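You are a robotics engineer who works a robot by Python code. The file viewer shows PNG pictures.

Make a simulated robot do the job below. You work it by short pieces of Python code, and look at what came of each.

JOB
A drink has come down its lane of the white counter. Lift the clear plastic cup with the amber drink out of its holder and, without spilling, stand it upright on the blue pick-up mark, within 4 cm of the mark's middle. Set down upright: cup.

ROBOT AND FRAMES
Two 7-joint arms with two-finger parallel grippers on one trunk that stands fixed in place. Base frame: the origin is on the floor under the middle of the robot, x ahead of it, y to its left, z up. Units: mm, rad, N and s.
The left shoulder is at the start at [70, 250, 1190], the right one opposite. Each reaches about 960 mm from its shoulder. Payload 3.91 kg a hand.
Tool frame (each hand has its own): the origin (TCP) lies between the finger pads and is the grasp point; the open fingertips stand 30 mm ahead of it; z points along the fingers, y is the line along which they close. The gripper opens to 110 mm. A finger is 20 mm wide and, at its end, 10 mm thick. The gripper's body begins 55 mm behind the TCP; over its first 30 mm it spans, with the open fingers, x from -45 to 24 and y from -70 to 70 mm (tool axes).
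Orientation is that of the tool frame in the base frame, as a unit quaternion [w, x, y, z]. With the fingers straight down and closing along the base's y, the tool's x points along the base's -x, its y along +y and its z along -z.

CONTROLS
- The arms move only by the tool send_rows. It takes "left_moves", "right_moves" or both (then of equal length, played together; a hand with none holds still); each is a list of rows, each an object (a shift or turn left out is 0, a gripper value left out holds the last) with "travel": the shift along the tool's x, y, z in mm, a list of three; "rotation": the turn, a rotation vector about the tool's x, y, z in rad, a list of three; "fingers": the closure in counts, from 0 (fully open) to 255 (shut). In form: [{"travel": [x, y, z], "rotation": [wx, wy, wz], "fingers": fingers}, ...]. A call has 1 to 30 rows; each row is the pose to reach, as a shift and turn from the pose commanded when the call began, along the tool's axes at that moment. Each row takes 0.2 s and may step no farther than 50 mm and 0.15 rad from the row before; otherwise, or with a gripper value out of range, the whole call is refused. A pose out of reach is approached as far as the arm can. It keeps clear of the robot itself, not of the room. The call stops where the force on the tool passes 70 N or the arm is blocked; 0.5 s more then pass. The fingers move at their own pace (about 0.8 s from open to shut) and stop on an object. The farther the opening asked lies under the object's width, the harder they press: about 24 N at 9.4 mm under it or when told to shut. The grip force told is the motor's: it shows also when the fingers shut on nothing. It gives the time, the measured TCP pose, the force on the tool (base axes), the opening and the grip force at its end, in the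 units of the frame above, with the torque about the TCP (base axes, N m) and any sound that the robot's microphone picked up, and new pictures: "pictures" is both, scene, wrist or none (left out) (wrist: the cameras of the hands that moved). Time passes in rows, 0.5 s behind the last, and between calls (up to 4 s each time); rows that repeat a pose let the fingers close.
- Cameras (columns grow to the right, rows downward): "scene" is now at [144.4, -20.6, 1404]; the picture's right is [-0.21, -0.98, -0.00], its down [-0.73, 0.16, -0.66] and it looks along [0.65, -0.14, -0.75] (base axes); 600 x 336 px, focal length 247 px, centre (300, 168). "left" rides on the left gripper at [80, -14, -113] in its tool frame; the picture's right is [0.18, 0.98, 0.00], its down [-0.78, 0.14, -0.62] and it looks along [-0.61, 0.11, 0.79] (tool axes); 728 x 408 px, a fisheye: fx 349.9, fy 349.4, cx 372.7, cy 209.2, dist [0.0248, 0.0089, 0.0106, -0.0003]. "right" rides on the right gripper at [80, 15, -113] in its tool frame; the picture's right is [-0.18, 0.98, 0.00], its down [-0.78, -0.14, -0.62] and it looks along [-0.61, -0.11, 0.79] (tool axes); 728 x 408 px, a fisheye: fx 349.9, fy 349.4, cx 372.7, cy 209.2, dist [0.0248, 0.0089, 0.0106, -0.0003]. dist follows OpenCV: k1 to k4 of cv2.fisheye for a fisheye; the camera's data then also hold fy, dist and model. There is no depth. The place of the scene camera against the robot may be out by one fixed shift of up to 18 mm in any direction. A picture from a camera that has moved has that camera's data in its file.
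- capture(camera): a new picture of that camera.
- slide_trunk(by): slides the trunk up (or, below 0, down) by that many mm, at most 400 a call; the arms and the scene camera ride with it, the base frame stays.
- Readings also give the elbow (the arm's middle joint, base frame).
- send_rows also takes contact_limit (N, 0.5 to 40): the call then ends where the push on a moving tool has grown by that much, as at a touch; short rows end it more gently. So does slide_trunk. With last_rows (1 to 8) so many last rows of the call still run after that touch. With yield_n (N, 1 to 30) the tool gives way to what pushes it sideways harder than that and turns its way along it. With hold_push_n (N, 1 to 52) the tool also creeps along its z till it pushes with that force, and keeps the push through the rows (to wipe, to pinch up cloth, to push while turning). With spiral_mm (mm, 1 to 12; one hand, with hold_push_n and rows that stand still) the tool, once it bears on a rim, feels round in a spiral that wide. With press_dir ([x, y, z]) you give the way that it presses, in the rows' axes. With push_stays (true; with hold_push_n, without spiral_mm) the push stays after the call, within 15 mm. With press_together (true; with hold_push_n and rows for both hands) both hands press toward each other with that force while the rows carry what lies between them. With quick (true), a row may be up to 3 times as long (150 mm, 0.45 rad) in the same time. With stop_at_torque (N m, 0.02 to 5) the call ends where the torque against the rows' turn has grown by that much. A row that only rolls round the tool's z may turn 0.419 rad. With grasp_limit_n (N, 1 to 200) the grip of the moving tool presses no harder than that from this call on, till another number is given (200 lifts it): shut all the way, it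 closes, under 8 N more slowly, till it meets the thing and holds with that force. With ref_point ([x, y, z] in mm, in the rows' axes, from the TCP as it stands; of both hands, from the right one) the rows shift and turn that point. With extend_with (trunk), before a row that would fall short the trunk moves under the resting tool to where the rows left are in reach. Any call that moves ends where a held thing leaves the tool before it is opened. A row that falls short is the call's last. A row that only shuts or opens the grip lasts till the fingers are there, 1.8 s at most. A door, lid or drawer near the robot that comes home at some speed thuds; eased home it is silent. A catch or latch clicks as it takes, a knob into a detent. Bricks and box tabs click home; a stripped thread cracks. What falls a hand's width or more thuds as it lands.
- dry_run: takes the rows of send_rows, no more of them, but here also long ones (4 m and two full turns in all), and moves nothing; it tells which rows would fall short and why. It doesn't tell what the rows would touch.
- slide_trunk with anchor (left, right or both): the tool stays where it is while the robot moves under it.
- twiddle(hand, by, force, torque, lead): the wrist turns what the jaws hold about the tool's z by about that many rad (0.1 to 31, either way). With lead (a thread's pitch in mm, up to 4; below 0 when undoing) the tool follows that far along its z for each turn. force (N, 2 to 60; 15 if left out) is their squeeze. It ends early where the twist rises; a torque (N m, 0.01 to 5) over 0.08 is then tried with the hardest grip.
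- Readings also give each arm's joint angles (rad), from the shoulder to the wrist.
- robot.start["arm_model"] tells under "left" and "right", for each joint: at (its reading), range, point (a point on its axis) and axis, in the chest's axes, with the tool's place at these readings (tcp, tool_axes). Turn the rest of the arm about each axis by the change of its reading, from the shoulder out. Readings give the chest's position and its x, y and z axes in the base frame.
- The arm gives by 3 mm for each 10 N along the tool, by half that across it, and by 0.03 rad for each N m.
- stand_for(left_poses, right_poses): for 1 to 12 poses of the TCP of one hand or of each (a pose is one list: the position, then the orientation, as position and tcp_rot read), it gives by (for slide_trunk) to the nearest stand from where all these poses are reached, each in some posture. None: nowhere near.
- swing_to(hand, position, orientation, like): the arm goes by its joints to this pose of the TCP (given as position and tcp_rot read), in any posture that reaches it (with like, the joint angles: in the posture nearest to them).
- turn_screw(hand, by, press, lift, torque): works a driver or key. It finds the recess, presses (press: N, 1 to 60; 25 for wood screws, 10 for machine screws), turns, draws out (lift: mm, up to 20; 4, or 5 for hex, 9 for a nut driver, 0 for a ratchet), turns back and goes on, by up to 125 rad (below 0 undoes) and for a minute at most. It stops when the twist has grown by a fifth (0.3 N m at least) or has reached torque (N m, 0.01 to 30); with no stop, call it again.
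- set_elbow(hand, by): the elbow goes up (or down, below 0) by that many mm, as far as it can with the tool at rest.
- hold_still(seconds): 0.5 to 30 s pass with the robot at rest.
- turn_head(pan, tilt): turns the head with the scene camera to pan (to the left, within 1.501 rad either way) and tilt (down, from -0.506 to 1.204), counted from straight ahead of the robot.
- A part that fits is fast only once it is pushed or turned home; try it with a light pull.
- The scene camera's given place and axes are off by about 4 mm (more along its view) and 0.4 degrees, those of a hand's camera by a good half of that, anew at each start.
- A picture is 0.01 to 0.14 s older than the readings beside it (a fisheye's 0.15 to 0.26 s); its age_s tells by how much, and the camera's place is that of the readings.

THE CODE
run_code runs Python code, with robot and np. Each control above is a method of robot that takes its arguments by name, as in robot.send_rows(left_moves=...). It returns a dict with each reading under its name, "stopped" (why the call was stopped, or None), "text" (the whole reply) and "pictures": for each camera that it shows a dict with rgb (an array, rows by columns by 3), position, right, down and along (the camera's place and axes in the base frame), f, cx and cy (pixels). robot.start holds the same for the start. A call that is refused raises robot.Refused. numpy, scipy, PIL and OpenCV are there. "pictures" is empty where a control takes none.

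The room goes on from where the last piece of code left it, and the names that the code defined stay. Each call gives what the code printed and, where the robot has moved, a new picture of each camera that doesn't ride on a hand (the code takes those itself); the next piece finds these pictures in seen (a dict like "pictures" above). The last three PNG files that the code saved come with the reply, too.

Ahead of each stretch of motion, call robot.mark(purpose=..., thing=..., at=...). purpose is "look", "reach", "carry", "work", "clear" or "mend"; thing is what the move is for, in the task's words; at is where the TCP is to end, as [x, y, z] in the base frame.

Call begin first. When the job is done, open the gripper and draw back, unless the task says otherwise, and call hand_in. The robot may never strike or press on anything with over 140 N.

Request:
begin()

```text
The code runs in /workdir/runs/start0.
time: 0.0
left_position: [489.7, 101.7, 1201.9]
left_tcp_rot: [-0.001, -0.001, 1.0, 0.001]
left_ft_force: [0.5, 0.0, 0.0]
left_moment: [0.04, -0.02, -0.02]
left_finger_gap: 109.7
left_gripper_force: 0.1
left_joint angles: [1.772, 0.552, -1.257, 1.887, 1.876, -1.906, 1.414]
left_elbow: [414.9, 442.1, 1263.9]
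right_position: [538.4, -437.5, 1120.7]
right_tcp_rot: [-0.001, -0.001, 1.0, 0.001]
right_ft_force: [0.0, -0.1, -0.7]
right_moment: [0.01, -0.03, 0.0]
right_finger_gap: 109.8
right_gripper_force: 0.1
right_joint angles: [1.304, 1.147, -0.897, 1.787, -1.592, 2.011, -2.543]
right_elbow: [247.2, -608.7, 1154.1]
trunk travel left (down, up): [-625.0, 315.0]
chest position: [4.0, -0.7, 1189.0]
chest axes: [[1.0, -0.0002, -0.0037], [0.0002, 1.0, 0.0011], [0.0037, -0.0011, 1.0]]
head pan, tilt: [-0.209, 0.845]
at 0 s; pictures: scene
```

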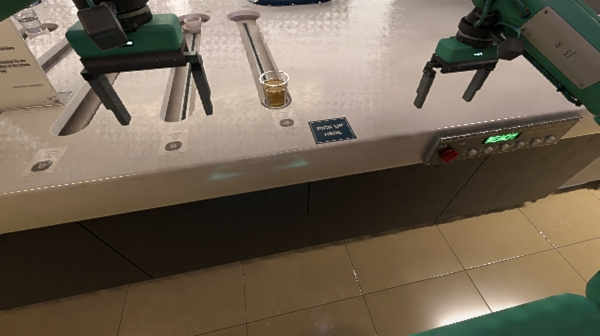

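```python
import numpy as np, cv2
from PIL import Image
print(robot.start.keys())
print(robot.start['text'])
print(robot.start['arm_model'])
P={}
for c in ['scene','left','right']:
    r=robot.capture(camera=c)
    p=r['pictures'][c]
    P[c]=p
    print(c,{k:v for k,v in p.items() if k!='rgb'})
    im=Image.fromarray(p['rgb'])
    im.resize((im.width*2,im.height*2),Image.LANCZOS).save(f'{c}.png')
```

```text
dict_keys(['stopped', 'text', 'time', 'left_position', 'left_tcp_rot', 'left_ft_force', 'left_moment', 'left_finger_gap', 'left_gripper_force', 'left_joint angles', 'left_elbow', 'right_position', 'right_tcp_rot', 'right_ft_force', 'right_moment', 'right_finger_gap', 'right_gripper_force', 'right_joint angles', 'right_elbow', 'trunk travel left (down, up)', 'chest position', 'chest axes', 'head pan, tilt', 'pictures', 'arm_model'])
time: 0.0
left_position: [489.7, 101.7, 1201.9]
left_tcp_rot: [-0.001, -0.001, 1.0, 0.001]
left_ft_force: [0.5, 0.0, 0.0]
left_moment: [0.04, -0.02, -0.02]
left_finger_gap: 109.7
left_gripper_force: 0.1
left_joint angles: [1.772, 0.552, -1.257, 1.887, 1.876, -1.906, 1.414]
left_elbow: [414.9, 442.1, 1263.9]
right_position: [538.4, -437.5, 1120.7]
right_tcp_rot: [-0.001, -0.001, 1.0, 0.001]
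right_ft_force: [0.0, -0.1, -0.7]
right_moment: [0.01, -0.03, 0.0]
right_finger_gap: 109.8
right_gripper_force: 0.1
right_joint angles: [1.304, 1.147, -0.897, 1.787, -1.592, 2.011, -2.543]
right_elbow: [247.2, -608.7, 1154.1]
trunk travel left (down, up): [-625.0, 315.0]
chest position: [4.0, -0.7, 1189.0]
chest axes: [[1.0, -0.0002, -0.0037], [0.0002, 1.0, 0.0011], [0.0037, -0.0011, 1.0]]
head pan, tilt: [-0.209, 0.845]
{'left': {'at': [1.77081, 0.5517, -1.25594, 1.88635, 1.87553, -1.9066, 1.41354], 'range': [[-1.15192, 2.96706], [-0.40143, 2.56563], [-2.56563, 2.56563], [0.03491, 2.51327], [-2.86234, 2.86234], [-2.00713, 2.00713], [-3.00197, 3.00197]], 'point': [[65.6, 175.7, 0.4], [65.6, 251.3, 0.3], [165.7, 314.2, 20.9], [407.7, 444.8, 77.1], [443.4, 339.4, 122.1], [480.1, 104.9, 205.5], [480.4, 104.8, 150.5]], 'axis': [[0.0, -1.0, 0.0011], [-0.2022, 0.001, 0.9793], [-0.834, -0.5243, -0.1717], [0.3512, -0.2646, -0.8981], [-0.1456, 0.9321, -0.3316], [-0.9877, -0.1565, -0.0061], [-0.0064, 0.0012, 1.0]], 'slides': [False, False, False, False, False, False, False], 'tcp': [481.3, 104.6, 15.6], 'tool_axes': [[-1.0, 0.0002, -0.0064], [0.0002, 1.0, -0.0012], [0.0064, -0.0012, -1.0]]}, 'right': {'at': [1.30324, 1.14686, -0.8971, 1.78704, -1.59191, 2.00992, -2.54347], 'range': [[-1.15192, 2.96706], [-0.40143, 2.56563], [-2.56563, 2.56563], [0.03491, 2.51327], [-2.86234, 2.86234], [-2.00713, 2.00713], [-3.00197, 3.00197]], 'point': [[65.6, -173.1, 0.8], [65.6, -248.7, 0.8], [113.2, -358.1, -11.9], [241.4, -606.9, -33.4], [341.1, -563.0, 17.2], [528.6, -434.7, 125.2], [529.0, -434.7, 70.2]], 'axis': [[0.0, -1.0, 0.0011], [-0.2607, -0.001, -0.9654], [0.3971, -0.9116, -0.1063], [-0.3452, -0.2557, 0.903], [0.7454, 0.51, 0.4293], [-0.5629, 0.8265, -0.0046], [0.0063, -0.0012, -1.0]],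 'slides': [False, False, False, False, False, False, False], 'tcp': [529.8, -434.9, -64.8], 'tool_axes': [[-1.0, 0.0002, -0.0063], [0.0003, 1.0, -0.0012], [0.0063, -0.0012, -1.0]]}}
scene {'position': array([ 144.4,  -20.6, 1404. ]), 'right': array([-2.088e-01, -9.779e-01, -3.000e-04]), 'down': array([-0.7341,  0.1569, -0.6606]), 'along': array([ 0.6461, -0.1378, -0.7507]), 'f': 247.0, 'cx': 300.0, 'cy': 168.0, 'age_s': 0.045}
left {'position': array([ 409.5,   87.7, 1314.6]), 'right': array([-0.1783,  0.984 ,  0.0021]), 'down': array([0.7765, 0.1394, 0.6145]), 'along': array([ 0.6044,  0.1112, -0.7889]), 'f': 349.9, 'cx': 372.7, 'cy': 209.2, 'fy': 349.4, 'dist': array([ 0.0248,  0.0089,  0.0106, -0.0003]), 'model': 'fisheye', 'age_s': 0.243}
right {'position': array([ 457.4, -422.8, 1232.6]), 'right': array([0.1784, 0.9839, 0.0014]), 'down': array([ 0.7762, -0.1417,  0.6144]), 'along': array([ 0.6047, -0.1085, -0.789 ]), 'f': 349.9, 'cx': 372.7, 'cy': 209.2, 'fy': 349.4, 'dist': array([ 0.0248,  0.0089,  0.0106, -0.0003]), 'model': 'fisheye', 'age_s': 0.194}
at 0 s; pictures: scene.png, left.png, right.png
```

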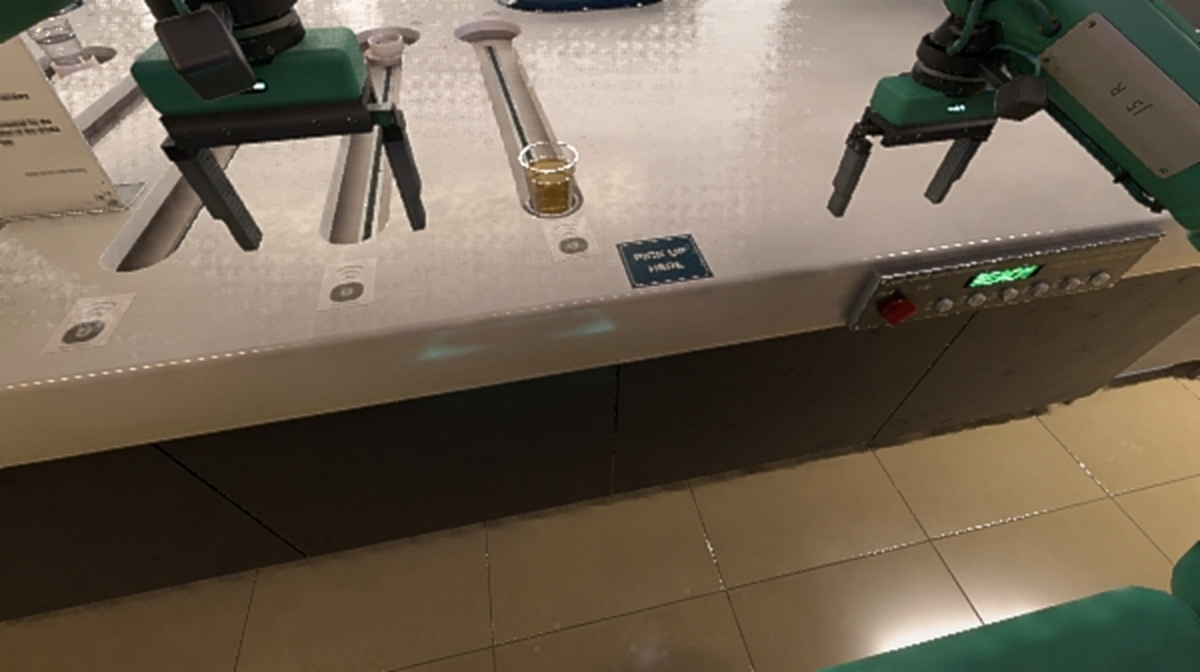

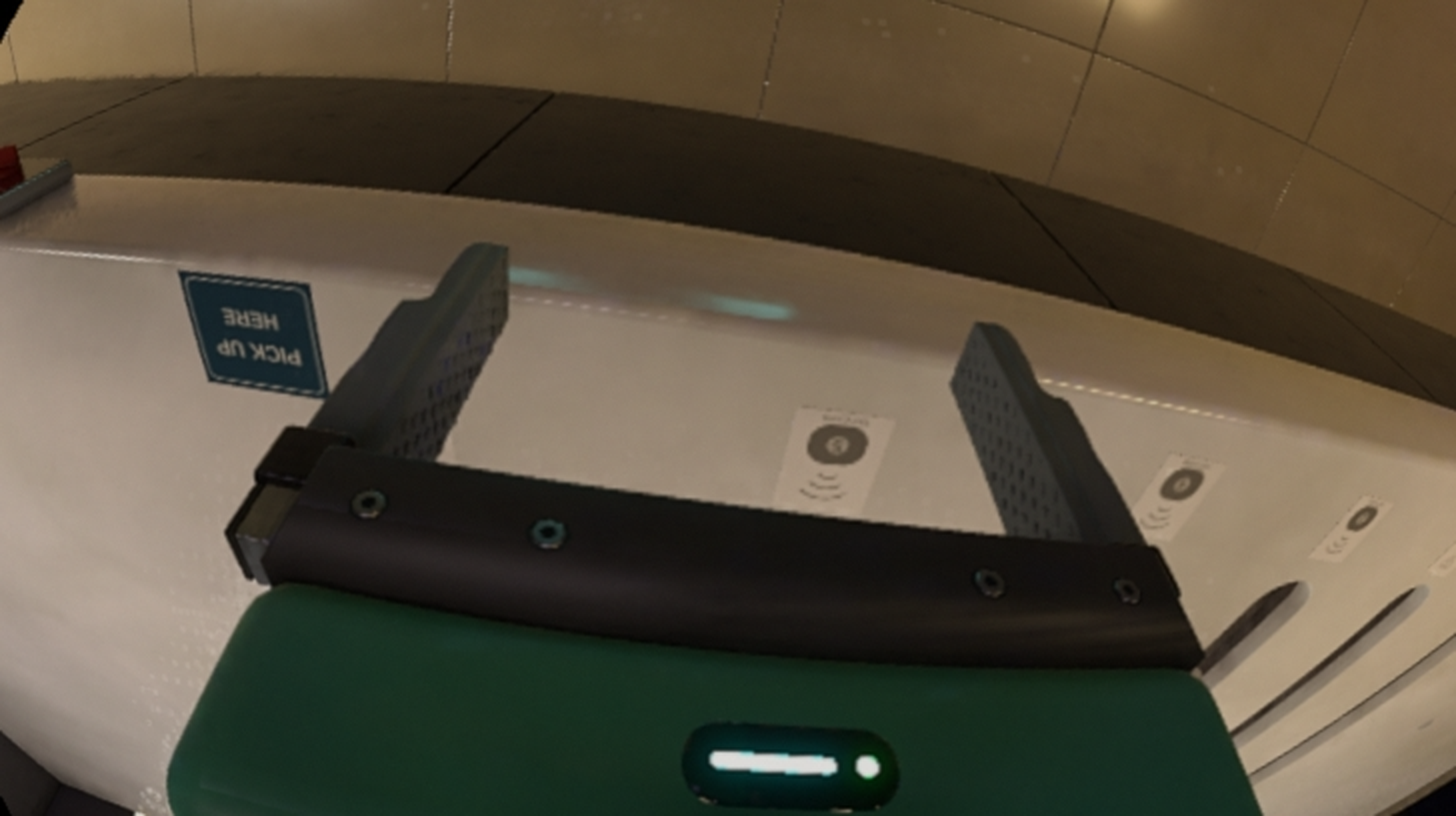

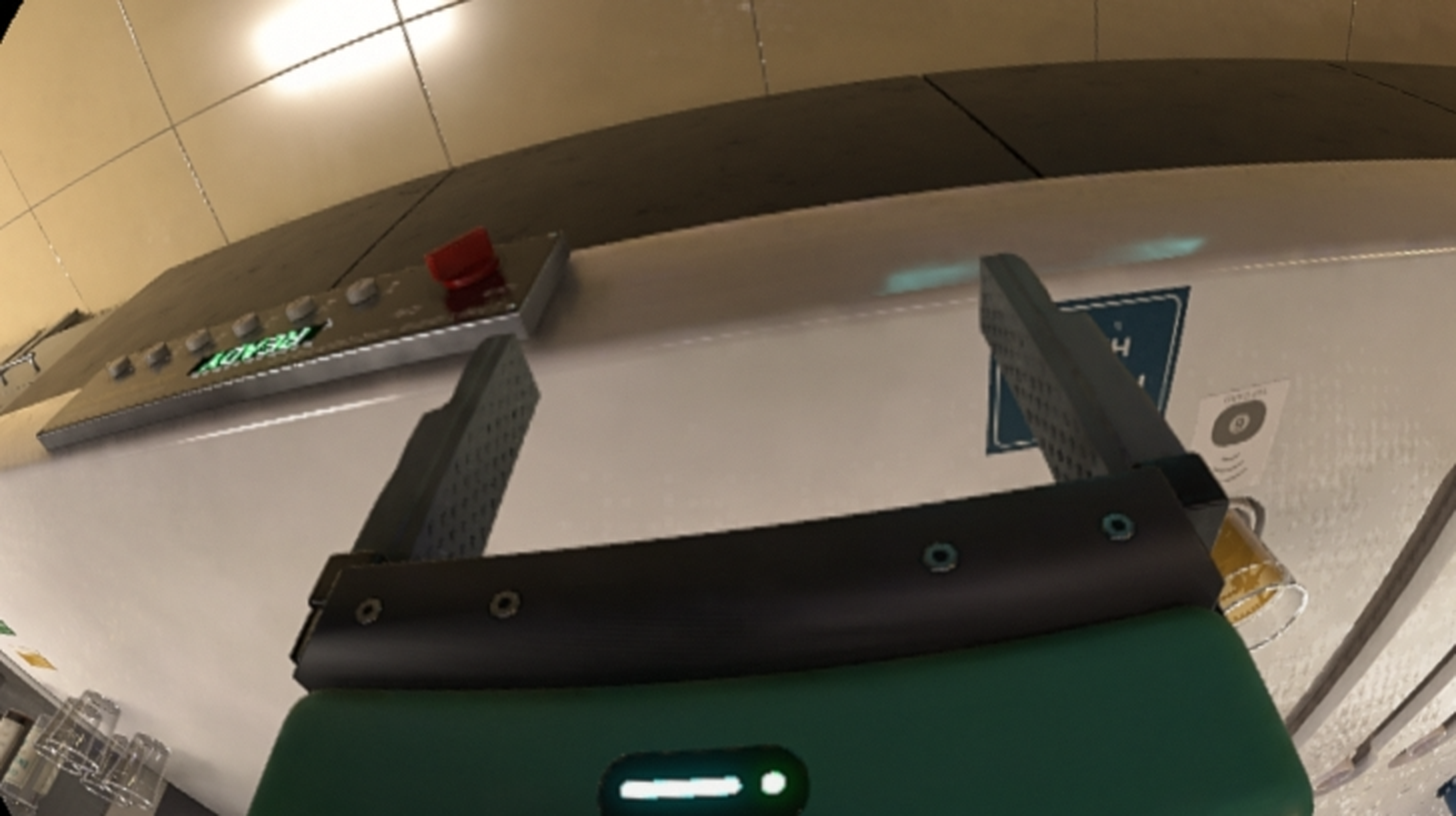

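```python
def crop(p,box,s,name):
    im=Image.fromarray(p['rgb']).crop(box)
    im=im.resize((im.width*s,im.height*s),Image.BICUBIC); im.save(name)
crop(P['scene'],(240,55,370,155),9,'a.png')
crop(P['left'],(70,115,190,215),8,'b.png')
crop(P['right'],(480,130,680,340),5,'c.png')
```

```text
at 0 s; pictures: a.png, b.png, c.png
```

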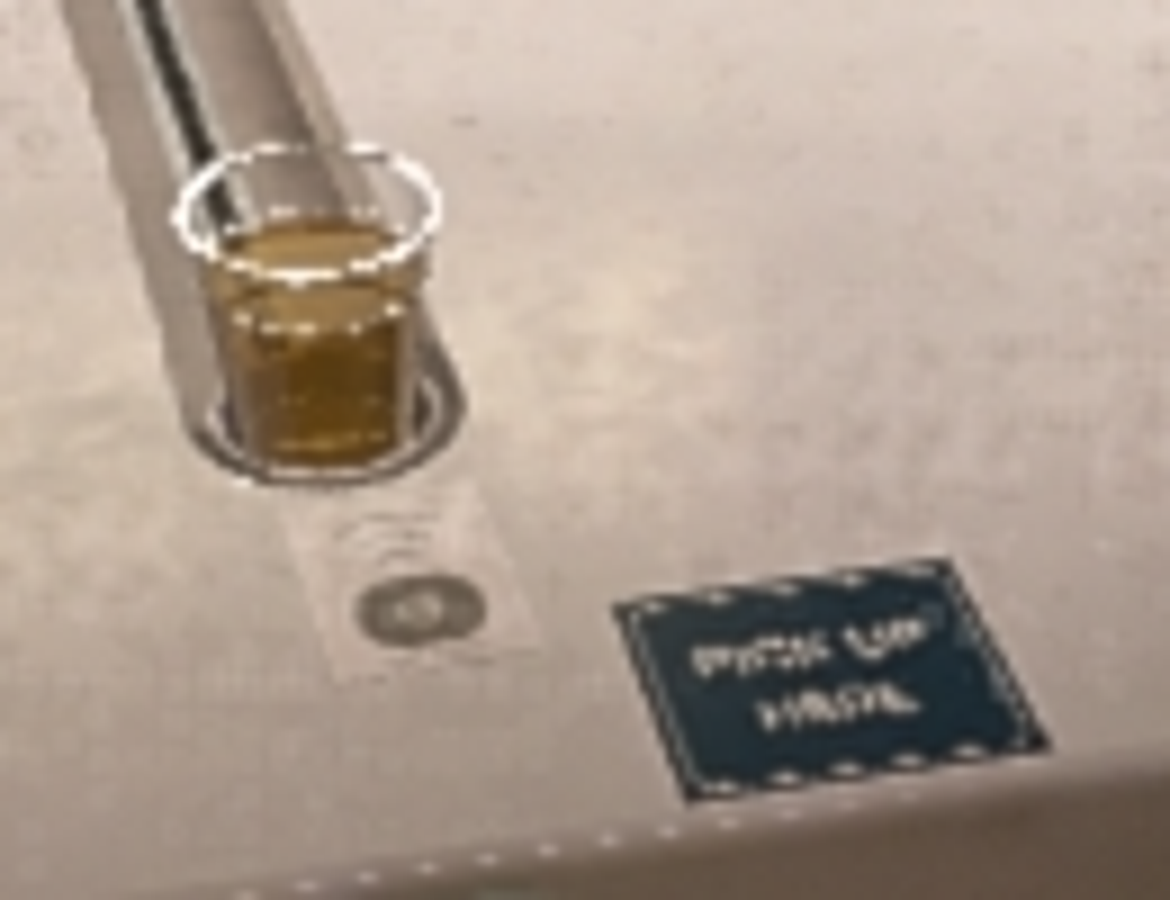

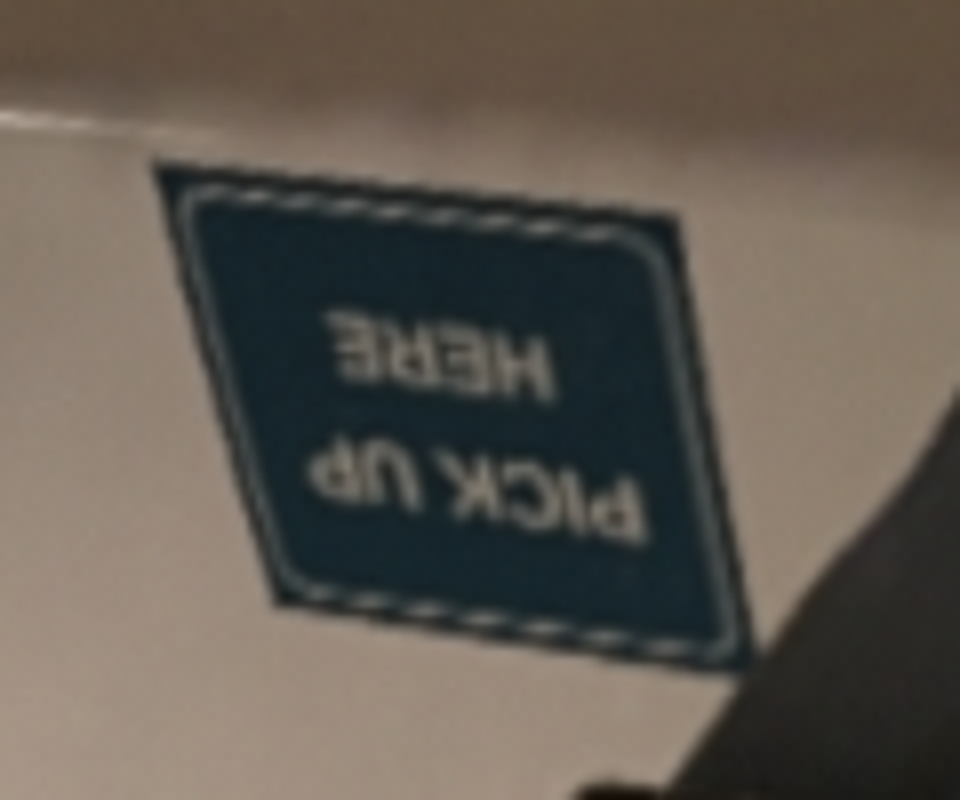

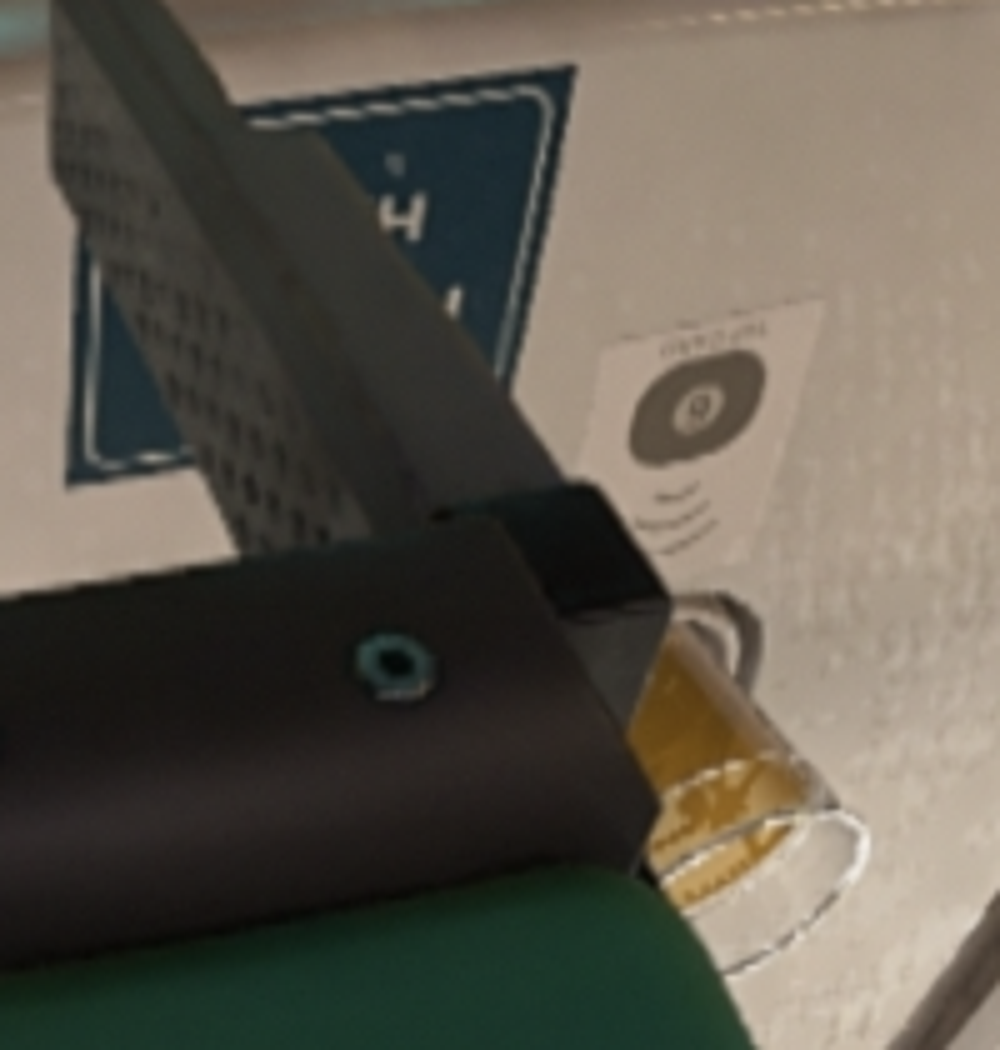

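```python
from scipy.optimize import least_squares
from scipy.spatial.transform import Rotation as R
def ray(p,u,v):
    if p.get('model')=='fisheye':
        x=(u-0.5-p['cx'])/p['f']; y=(v-0.5-p['cy'])/p['fy']
        td=np.hypot(x,y); k=p['dist']; t=td
        for i in range(30):
            t=td/(1+k[0]*t**2+k[1]*t**4+k[2]*t**6+k[3]*t**8)
        d=np.array([x/td*np.sin(t),y/td*np.sin(t),np.cos(t)])
    else:
        d=np.array([(u-p['cx'])/p['f'],(v-p['cy'])/p['f'],1.])
    w=d[0]*p['right']+d[1]*p['down']+d[2]*p['along']
    return p['position'],w/np.linalg.norm(w)
def proj(p,X):
    X=np.atleast_2d(X)-p['position']
    x,y,z=X@p['right'],X@p['down'],X@p['along']
    if p.get('model')=='fisheye':
        r=np.hypot(x,y); t=np.arctan2(r,z); k=p['dist']
        td=t*(1+k[0]*t**2+k[1]*t**4+k[2]*t**6+k[3]*t**8)
        return np.c_[p['f']*td*x/r+p['cx']+.5,p['fy']*td*y/r+p['cy']+.5]
    return np.c_[p['f']*x/z+p['cx'],p['f']*y/z+p['cy']]
def tri(rs):
    A=np.zeros((3,3));b=np.zeros(3)
    for o,d in rs:
        M=np.eye(3)-np.outer(d,d);A+=M;b+=M@o
    X=np.linalg.solve(A,b)
    return X.round(1),[round(float(np.linalg.norm(np.cross(X-o,d))),1) for o,d in rs]
def onz(r,z):
    o,d=r; return o+d*(z-o[2])/d[2]
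S=lambda x,y:ray(P['scene'],240+x/9,55+y/9)
L=lambda x,y:ray(P['left'],70+x/8,115+y/8)
Rr=lambda x,y:ray(P['right'],480+x/5,130+y/5)
print('near-left',tri([L(682,214),Rr(578,64)]),tri([L(682,214),Rr(578,64),S(687,803)]))
print('far-right',tri([L(274,606),Rr(65,490)]),tri([L(274,606),Rr(65,490),S(950,558)]))
print('near-right',tri([L(151,159),S(1052,750)]))
print('far-left',tri([L(760,680),S(612,605)]))
print('nfc',tri([Rr(698,409),S(421,610)]))
```

```text
near-left (array([ 658.8, -191.2,  901.4]), [0.6, 0.6]) (array([ 660.4, -186.9,  899.3]), [5.0, 2.3, 6.4])
far-right (array([ 767.1, -320.8,  902.6]), [0.5, 0.5]) (array([ 769.7, -317. ,  899.4]), [5.5, 2.9, 7.6])
near-right (array([ 644.7, -299.7,  918.5]), [3.4, 3.4])
far-left (array([ 744.3, -175.6,  922.2]), [3.8, 3.8])
nfc (array([ 788.5, -113.6,  891.1]), [0.4, 0.4])
at 0 s; pictures: none, as the robot has not moved
```

```python
Z=902
cl=[onz(L(*q),Z) for q in [(682,214),(274,606),(151,159),(760,680)]]
print(np.round(cl,1), np.mean(cl,0))
print('nfc',onz(Rr(698,409),Z))
pts=np.array(cl+[onz(Rr(698,409),Z)])
uv=np.array([(687,803),(950,558),(1052,750),(612,605),(421,610)])/9+[240,55]
def shifted(p,s):
    q=dict(p); q['position']=p['position']+s[:3]
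    if len(s)>3:
        Rm=R.from_rotvec(s[3:]).as_matrix()
        for k in ['right','down','along']: q[k]=Rm@p[k]
    return q
f=lambda s:np.r_[(proj(shifted(P['scene'],s),pts)-uv).ravel()/0.4,s[:3]/10,s[3:]/0.005]
o=least_squares(f,np.zeros(6),x_scale=[1,1,1,.001,.001,.001]);print(o.x,o.fun.round(1))
sS=o.x; PS=shifted(P['scene'],sS)
S2=lambda x,y:ray(PS,240+x/9,55+y/9)
rimS=[(177,217),(200,252),(250,272),(300,276),(360,268),(410,245),(438,205),(420,172),(370,150),(270,148),(215,168)]
rimR=[(664,884),(720,846),(780,819),(830,810),(860,824),(866,852),(840,897),(790,940),(735,971)]
def res(q):
    out=[]
    for a in rimS:
        X=onz(S2(*a),q[2]); out.append(np.hypot(*(X[:2]-q[:2]))-q[3])
    for a in rimR:
        X=onz(Rr(*a),q[2]); out.append(np.hypot(*(X[:2]-q[:2]))-q[3])
    return np.array(out)
o=least_squares(res,[830,-100,1000,45]);print('rim',o.x,o.fun.round(1))
rim=o.x
for a in [(190,430),(310,485),(467,405),(210,420),(445,410),(320,470)]:
    print(a,onz(S2(*a),Z).round(1))
crop(P['scene'],(150,0,350,130),6,'a.png')
crop(P['scene'],(252,62,298,116),20,'b.png')
crop(P['right'],(590,235,670,335),10,'c.png')
```

```text
[[ 657.8 -190.6  902. ]
 [ 767.  -321.   902. ]
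 [ 657.7 -320.2  902. ]
 [ 766.  -193.1  902. ]] [ 712.11839636 -256.19863239  902.        ]
nfc [ 777.4864072  -123.76627424  902.        ]
[-4.52763704e+00 -8.44866595e+00  4.05502536e+00 -1.77822892e-03
 -1.01207884e-03 -2.79302552e-03] [-0.9  0.6 -0.2 -0.3  0.3  0.   0.8 -0.3  0.1 -0.1 -0.5 -0.8  0.4 -0.4
 -0.2 -0.6]
rim [ 915.41907209 -108.96144045  985.32732331   47.84646096] [ 0.8  0.3 -0.1 -0.9 -1.1 -1.3  0.6  1.6  1.8  2.1  1.  -1.7 -0.7  0.7
  1.7  1.   1.2  0.1 -2.6 -4.7]
(190, 430) [908.1 -54.3 902. ]
(310, 485) [861.7 -95.4 902. ]
(467, 405) [ 902.2 -164.8  902. ]
(210, 420) [913.3 -62.9 902. ]
(445, 410) [ 900.6 -155.5  902. ]
(320, 470) [ 870.6 -100.6  902. ]
at 0 s; pictures: a.png, b.png, c.png
```

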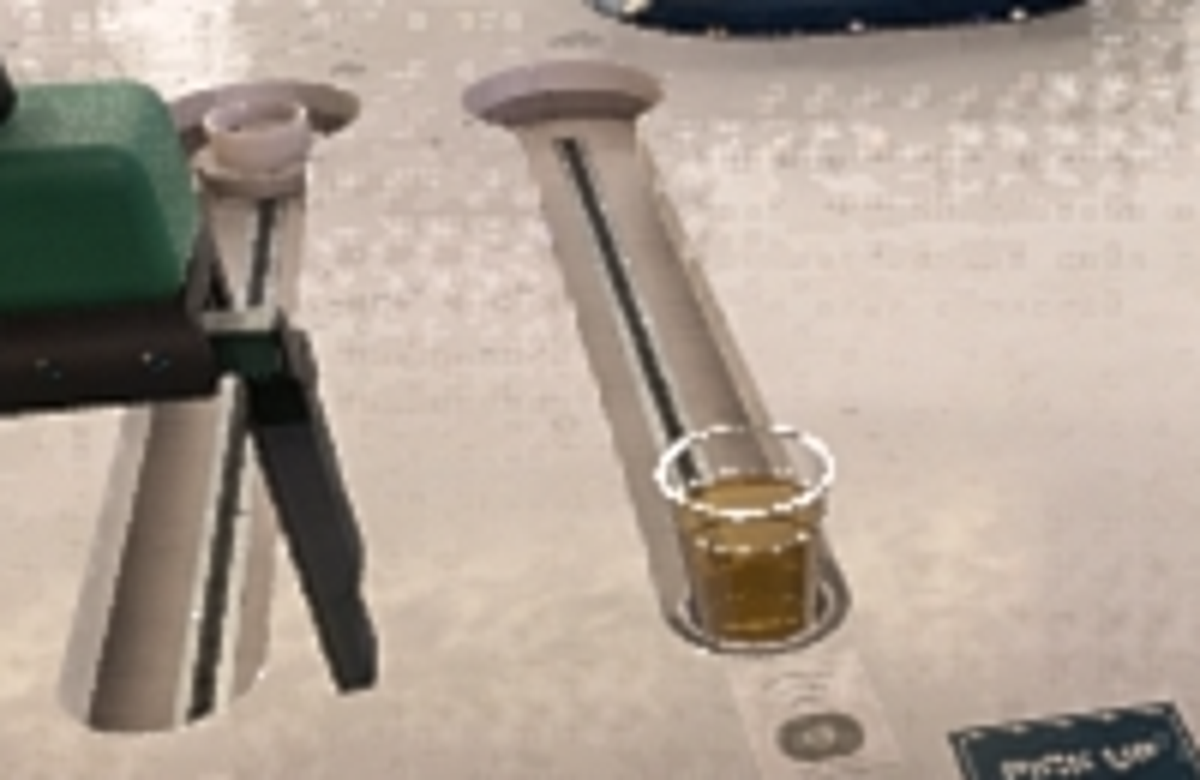

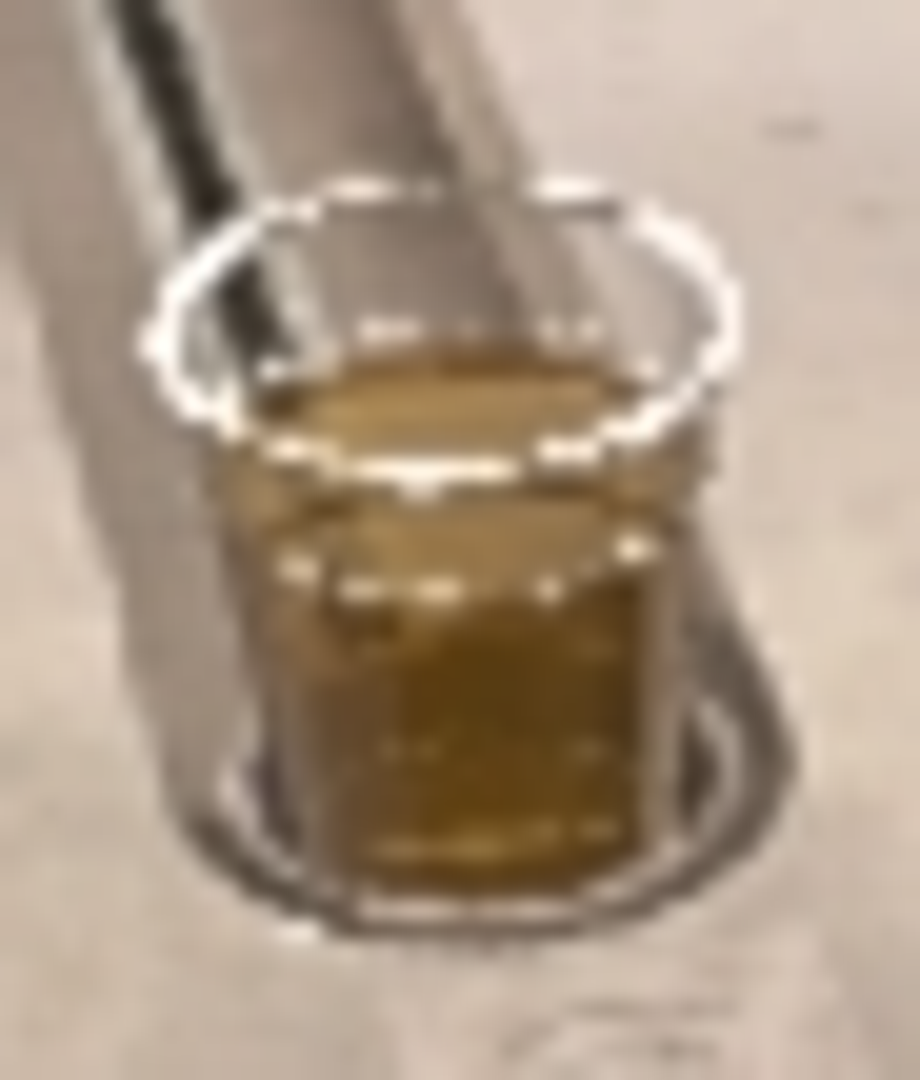

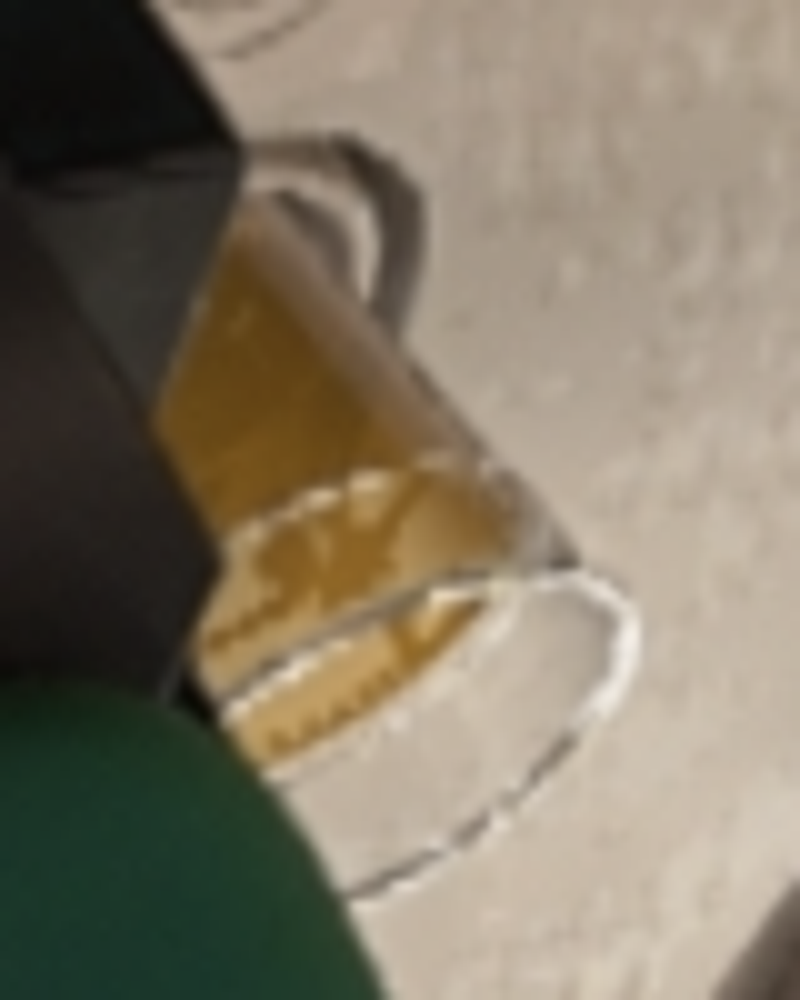

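```python
def qR(q): return R.from_quat([q[1],q[2],q[3],q[0]])
def Rq(r):
    q=r.as_quat(); return [q[3],q[0],q[1],q[2]]
def ori(az,pitch,top=False):
    a,p=np.radians([az,pitch])
    z=np.array([np.cos(a)*np.cos(p),np.sin(a)*np.cos(p),-np.sin(p)])
    y=np.array([-np.sin(a),np.cos(a),0])*(-1 if top else 1)
    return R.from_matrix(np.c_[np.cross(y,z),y,z])
cur={'p':np.array(robot.start['right_position'],float),'R':qR(robot.start['right_tcp_rot'])}
def rows(poses,fingers=None):
    out=[]
    for i,(p,r) in enumerate(poses):
        d={'travel':[float(v) for v in cur['R'].inv().apply(p-cur['p'])],'rotation':[float(v) for v in (cur['R'].inv()*r).as_rotvec()]}
        if fingers is not None: d['fingers']=int(fingers[i] if hasattr(fingers,'__len__') else fingers)
        out.append(d)
    return out
C=np.array([915,-109,948.]); M=np.array([712,-256,902.])
for az,pi,top in [(15,35,False),(25,35,False),(15,15,True)]:
    G=ori(az,pi,top); z=G.as_matrix()[:,2]
    g=C-15*z
    d=np.r_[M[:2]-C[:2],0]
    ps=[(g-110*z,G),(g,G),(g+[0,0,85],G),(g+d+[0,0,85],G),(g+d+[0,0,40],G),(g+d+[0,0,40]-100*z,G)]
    r=robot.dry_run(right_moves=rows(ps))
    print(az,pi,top,g.round(),r['text'])
```

```text
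15 35 False [ 903. -112.  957.] every row is in reach
25 35 False [ 904. -114.  957.] every row is in reach
15 15 True [ 901. -113.  952.] every row is in reach
at 0 s; pictures: scene
```

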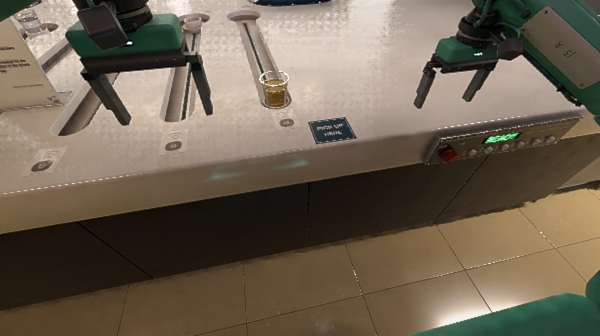

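```python
from scipy.spatial.transform import Slerp
def ease(n):
    t=np.arange(1,n+1)/n; return t*t*(3-2*t)
def curve(ctrl,R1,n,rot_end=1.0):
    ctrl=[np.array(c,float) for c in ctrl]
    ts=np.linspace(0,1,400)
    def bz(t):
        q=ctrl
        while len(q)>1: q=[(1-t)*a+t*b for a,b in zip(q[:-1],q[1:])]
        return q[0]
    X=np.array([bz(t) for t in ts]); s=np.r_[0,np.cumsum(np.linalg.norm(np.diff(X,axis=0),axis=1))]; s/=s[-1]
    sl=Slerp([0,1],R.concatenate([cur['R'],R1]))
    return [(np.array([np.interp(e,s,X[:,k]) for k in range(3)]),sl(min(1,e/rot_end))) for e in ease(n)]
def go(poses,fingers=None,**kw):
    r=robot.send_rows(right_moves=rows(poses,fingers),**kw)
    if r['stopped'] is None: cur['p'],cur['R']=poses[-1][0].copy(),poses[-1][1]
    else: cur['p'],cur['R']=np.array(r['right_position'],float),qR(r['right_tcp_rot'])
    print(r['text']); return r
G=ori(20,35); zt=G.as_matrix()[:,2]
g=C-15*zt; pre=g-110*zt
ps=curve([cur['p'],pre-90*zt,pre],G,15)
print(np.round([p for p,_ in ps]))
print(robot.dry_run(right_moves=rows(ps))['text'])
robot.mark(purpose='reach',thing='clear plastic cup with the amber drink',at=[float(v) for v in g])
r=go(ps,0)
p1=robot.capture(camera='right')['pictures']['right']
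crop(p1,(0,0,728,408),2,'a.png')
print({k:v for k,v in p1.items() if k!='rgb'})
```

```text
[[ 542. -433. 1120.]
 [ 551. -422. 1118.]
 [ 565. -403. 1114.]
 [ 584. -380. 1110.]
 [ 606. -353. 1104.]
 [ 631. -323. 1097.]
 [ 657. -292. 1089.]
 [ 685. -261. 1081.]
 [ 712. -232. 1071.]
 [ 739. -205. 1061.]
 [ 764. -182. 1051.]
 [ 786. -164. 1040.]
 [ 803. -152. 1030.]
 [ 815. -146. 1023.]
 [ 819. -144. 1020.]]
every row is in reach
time: 4.3
left_position: [491.0, 102.6, 1201.2]
left_tcp_rot: [-0.001, -0.001, 1.0, 0.001]
left_ft_force: [0.1, -0.9, -0.7]
left_moment: [0.04, -0.03, 0.02]
left_finger_gap: 109.7
left_gripper_force: 0.2
left_joint angles: [1.77, 0.552, -1.257, 1.89, 1.874, -1.906, 1.415]
left_elbow: [412.6, 444.3, 1264.3]
right_position: [818.3, -142.2, 1019.4]
right_tcp_rot: [0.456, -0.155, 0.873, 0.079]
right_ft_force: [0.3, -0.2, 0.1]
right_moment: [-0.03, 0.01, -0.02]
right_finger_gap: 109.8
right_gripper_force: 0.2
right_joint angles: [1.211, 0.557, -1.157, 1.454, -2.393, 0.89, -2.55]
right_elbow: [401.5, -446.6, 1075.8]
right joints allow a turn about the tool's z of: [6.283, -1.745]
trunk travel left (down, up): [-625.0, 315.0]
chest position: [5.1, -1.2, 1191.3]
chest axes: [[1.0, 0.0, -0.0044], [0.0, 1.0, 0.0002], [0.0044, -0.0002, 1.0]]
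head pan, tilt: [-0.209, 0.845]
{'position': array([ 681.8, -178. , 1019.1]), 'right': array([-0.2406,  0.9602,  0.1425]), 'down': array([-0.0106, -0.1494,  0.9887]), 'along': array([0.9706, 0.2363, 0.0461]), 'f': 349.9, 'cx': 372.7, 'cy': 209.2, 'fy': 349.4, 'dist': array([ 0.0248,  0.0089,  0.0106, -0.0003]), 'model': 'fisheye', 'age_s': 0.192}
at 4 s; pictures: scene, a.png
```

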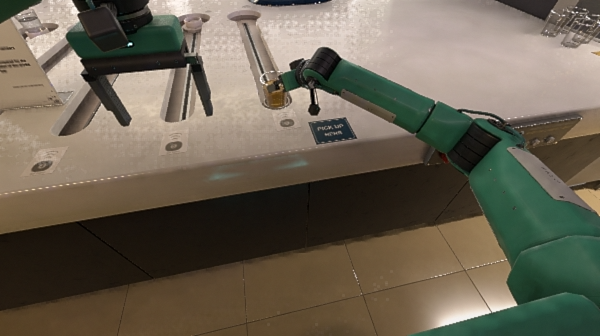

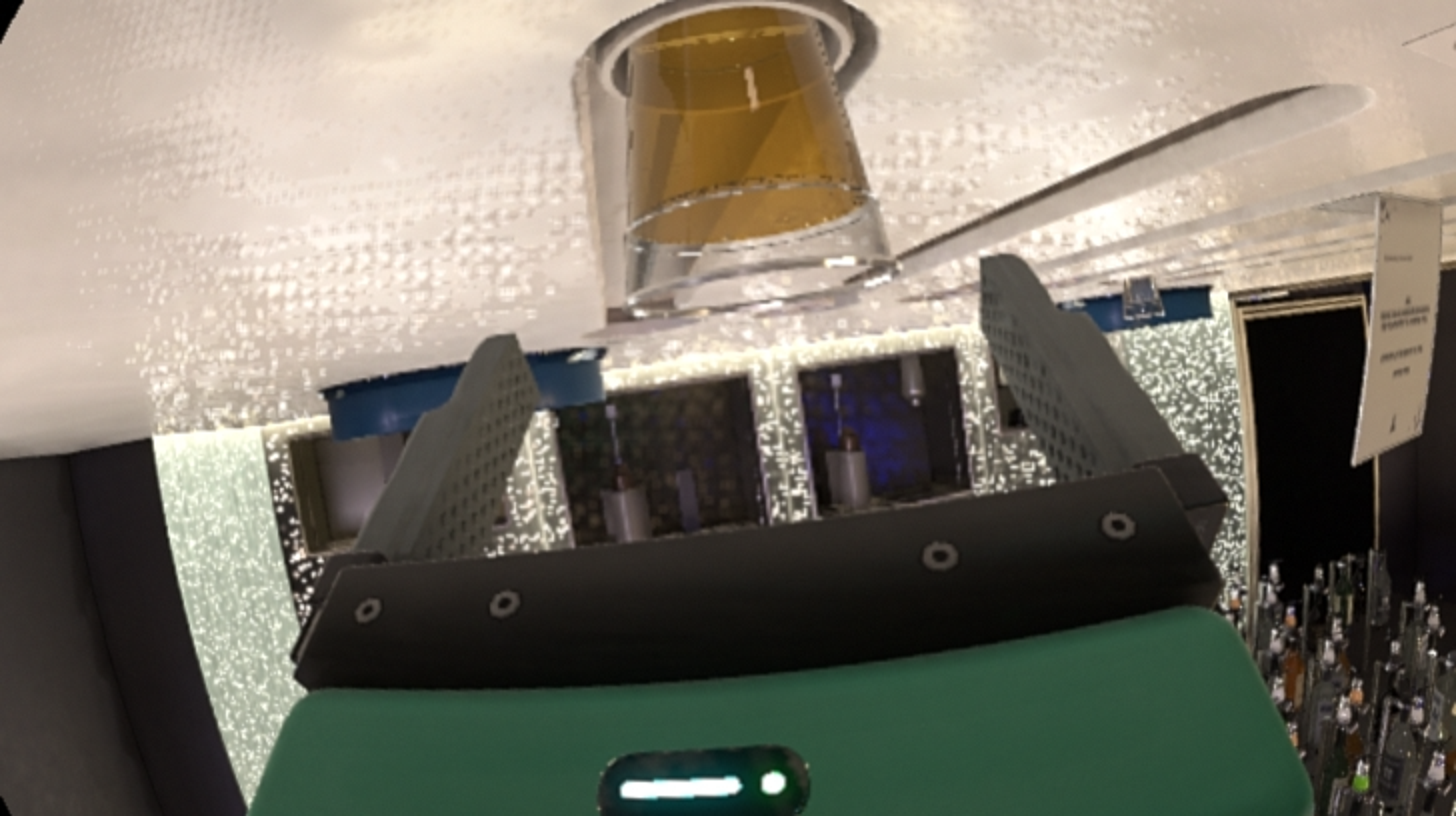

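```python
from PIL import ImageDraw
def overlay(p,box,s,circs,name,pts=()):
    im=Image.fromarray(p['rgb']).crop(box); im=im.resize((im.width*s,im.height*s),Image.BICUBIC)
    d=ImageDraw.Draw(im)
    t=np.linspace(0,2*np.pi,60)
    for (x,y,z,rr) in circs:
        uv=(proj(p,np.c_[x+rr*np.cos(t),y+rr*np.sin(t),z+0*t])-box[:2])*s
        for u,v in uv: d.ellipse([u-1.5,v-1.5,u+1.5,v+1.5],fill=(255,0,0))
    for X in pts:
        u,v=((proj(p,X)-box[:2])*s)[0]; d.ellipse([u-3,v-3,u+3,v+3],fill=(0,255,0))
    im.save(name)
crop(p1,(270,0,470,180),6,'a.png')
overlay(p1,(270,0,470,180),6,[rim,(rim[0],rim[1],902,37)],'b.png')
crop(seen['scene'],(240,30,370,135),8,'c.png')
```

```text
at 4 s; pictures: a.png, b.png, c.png
```

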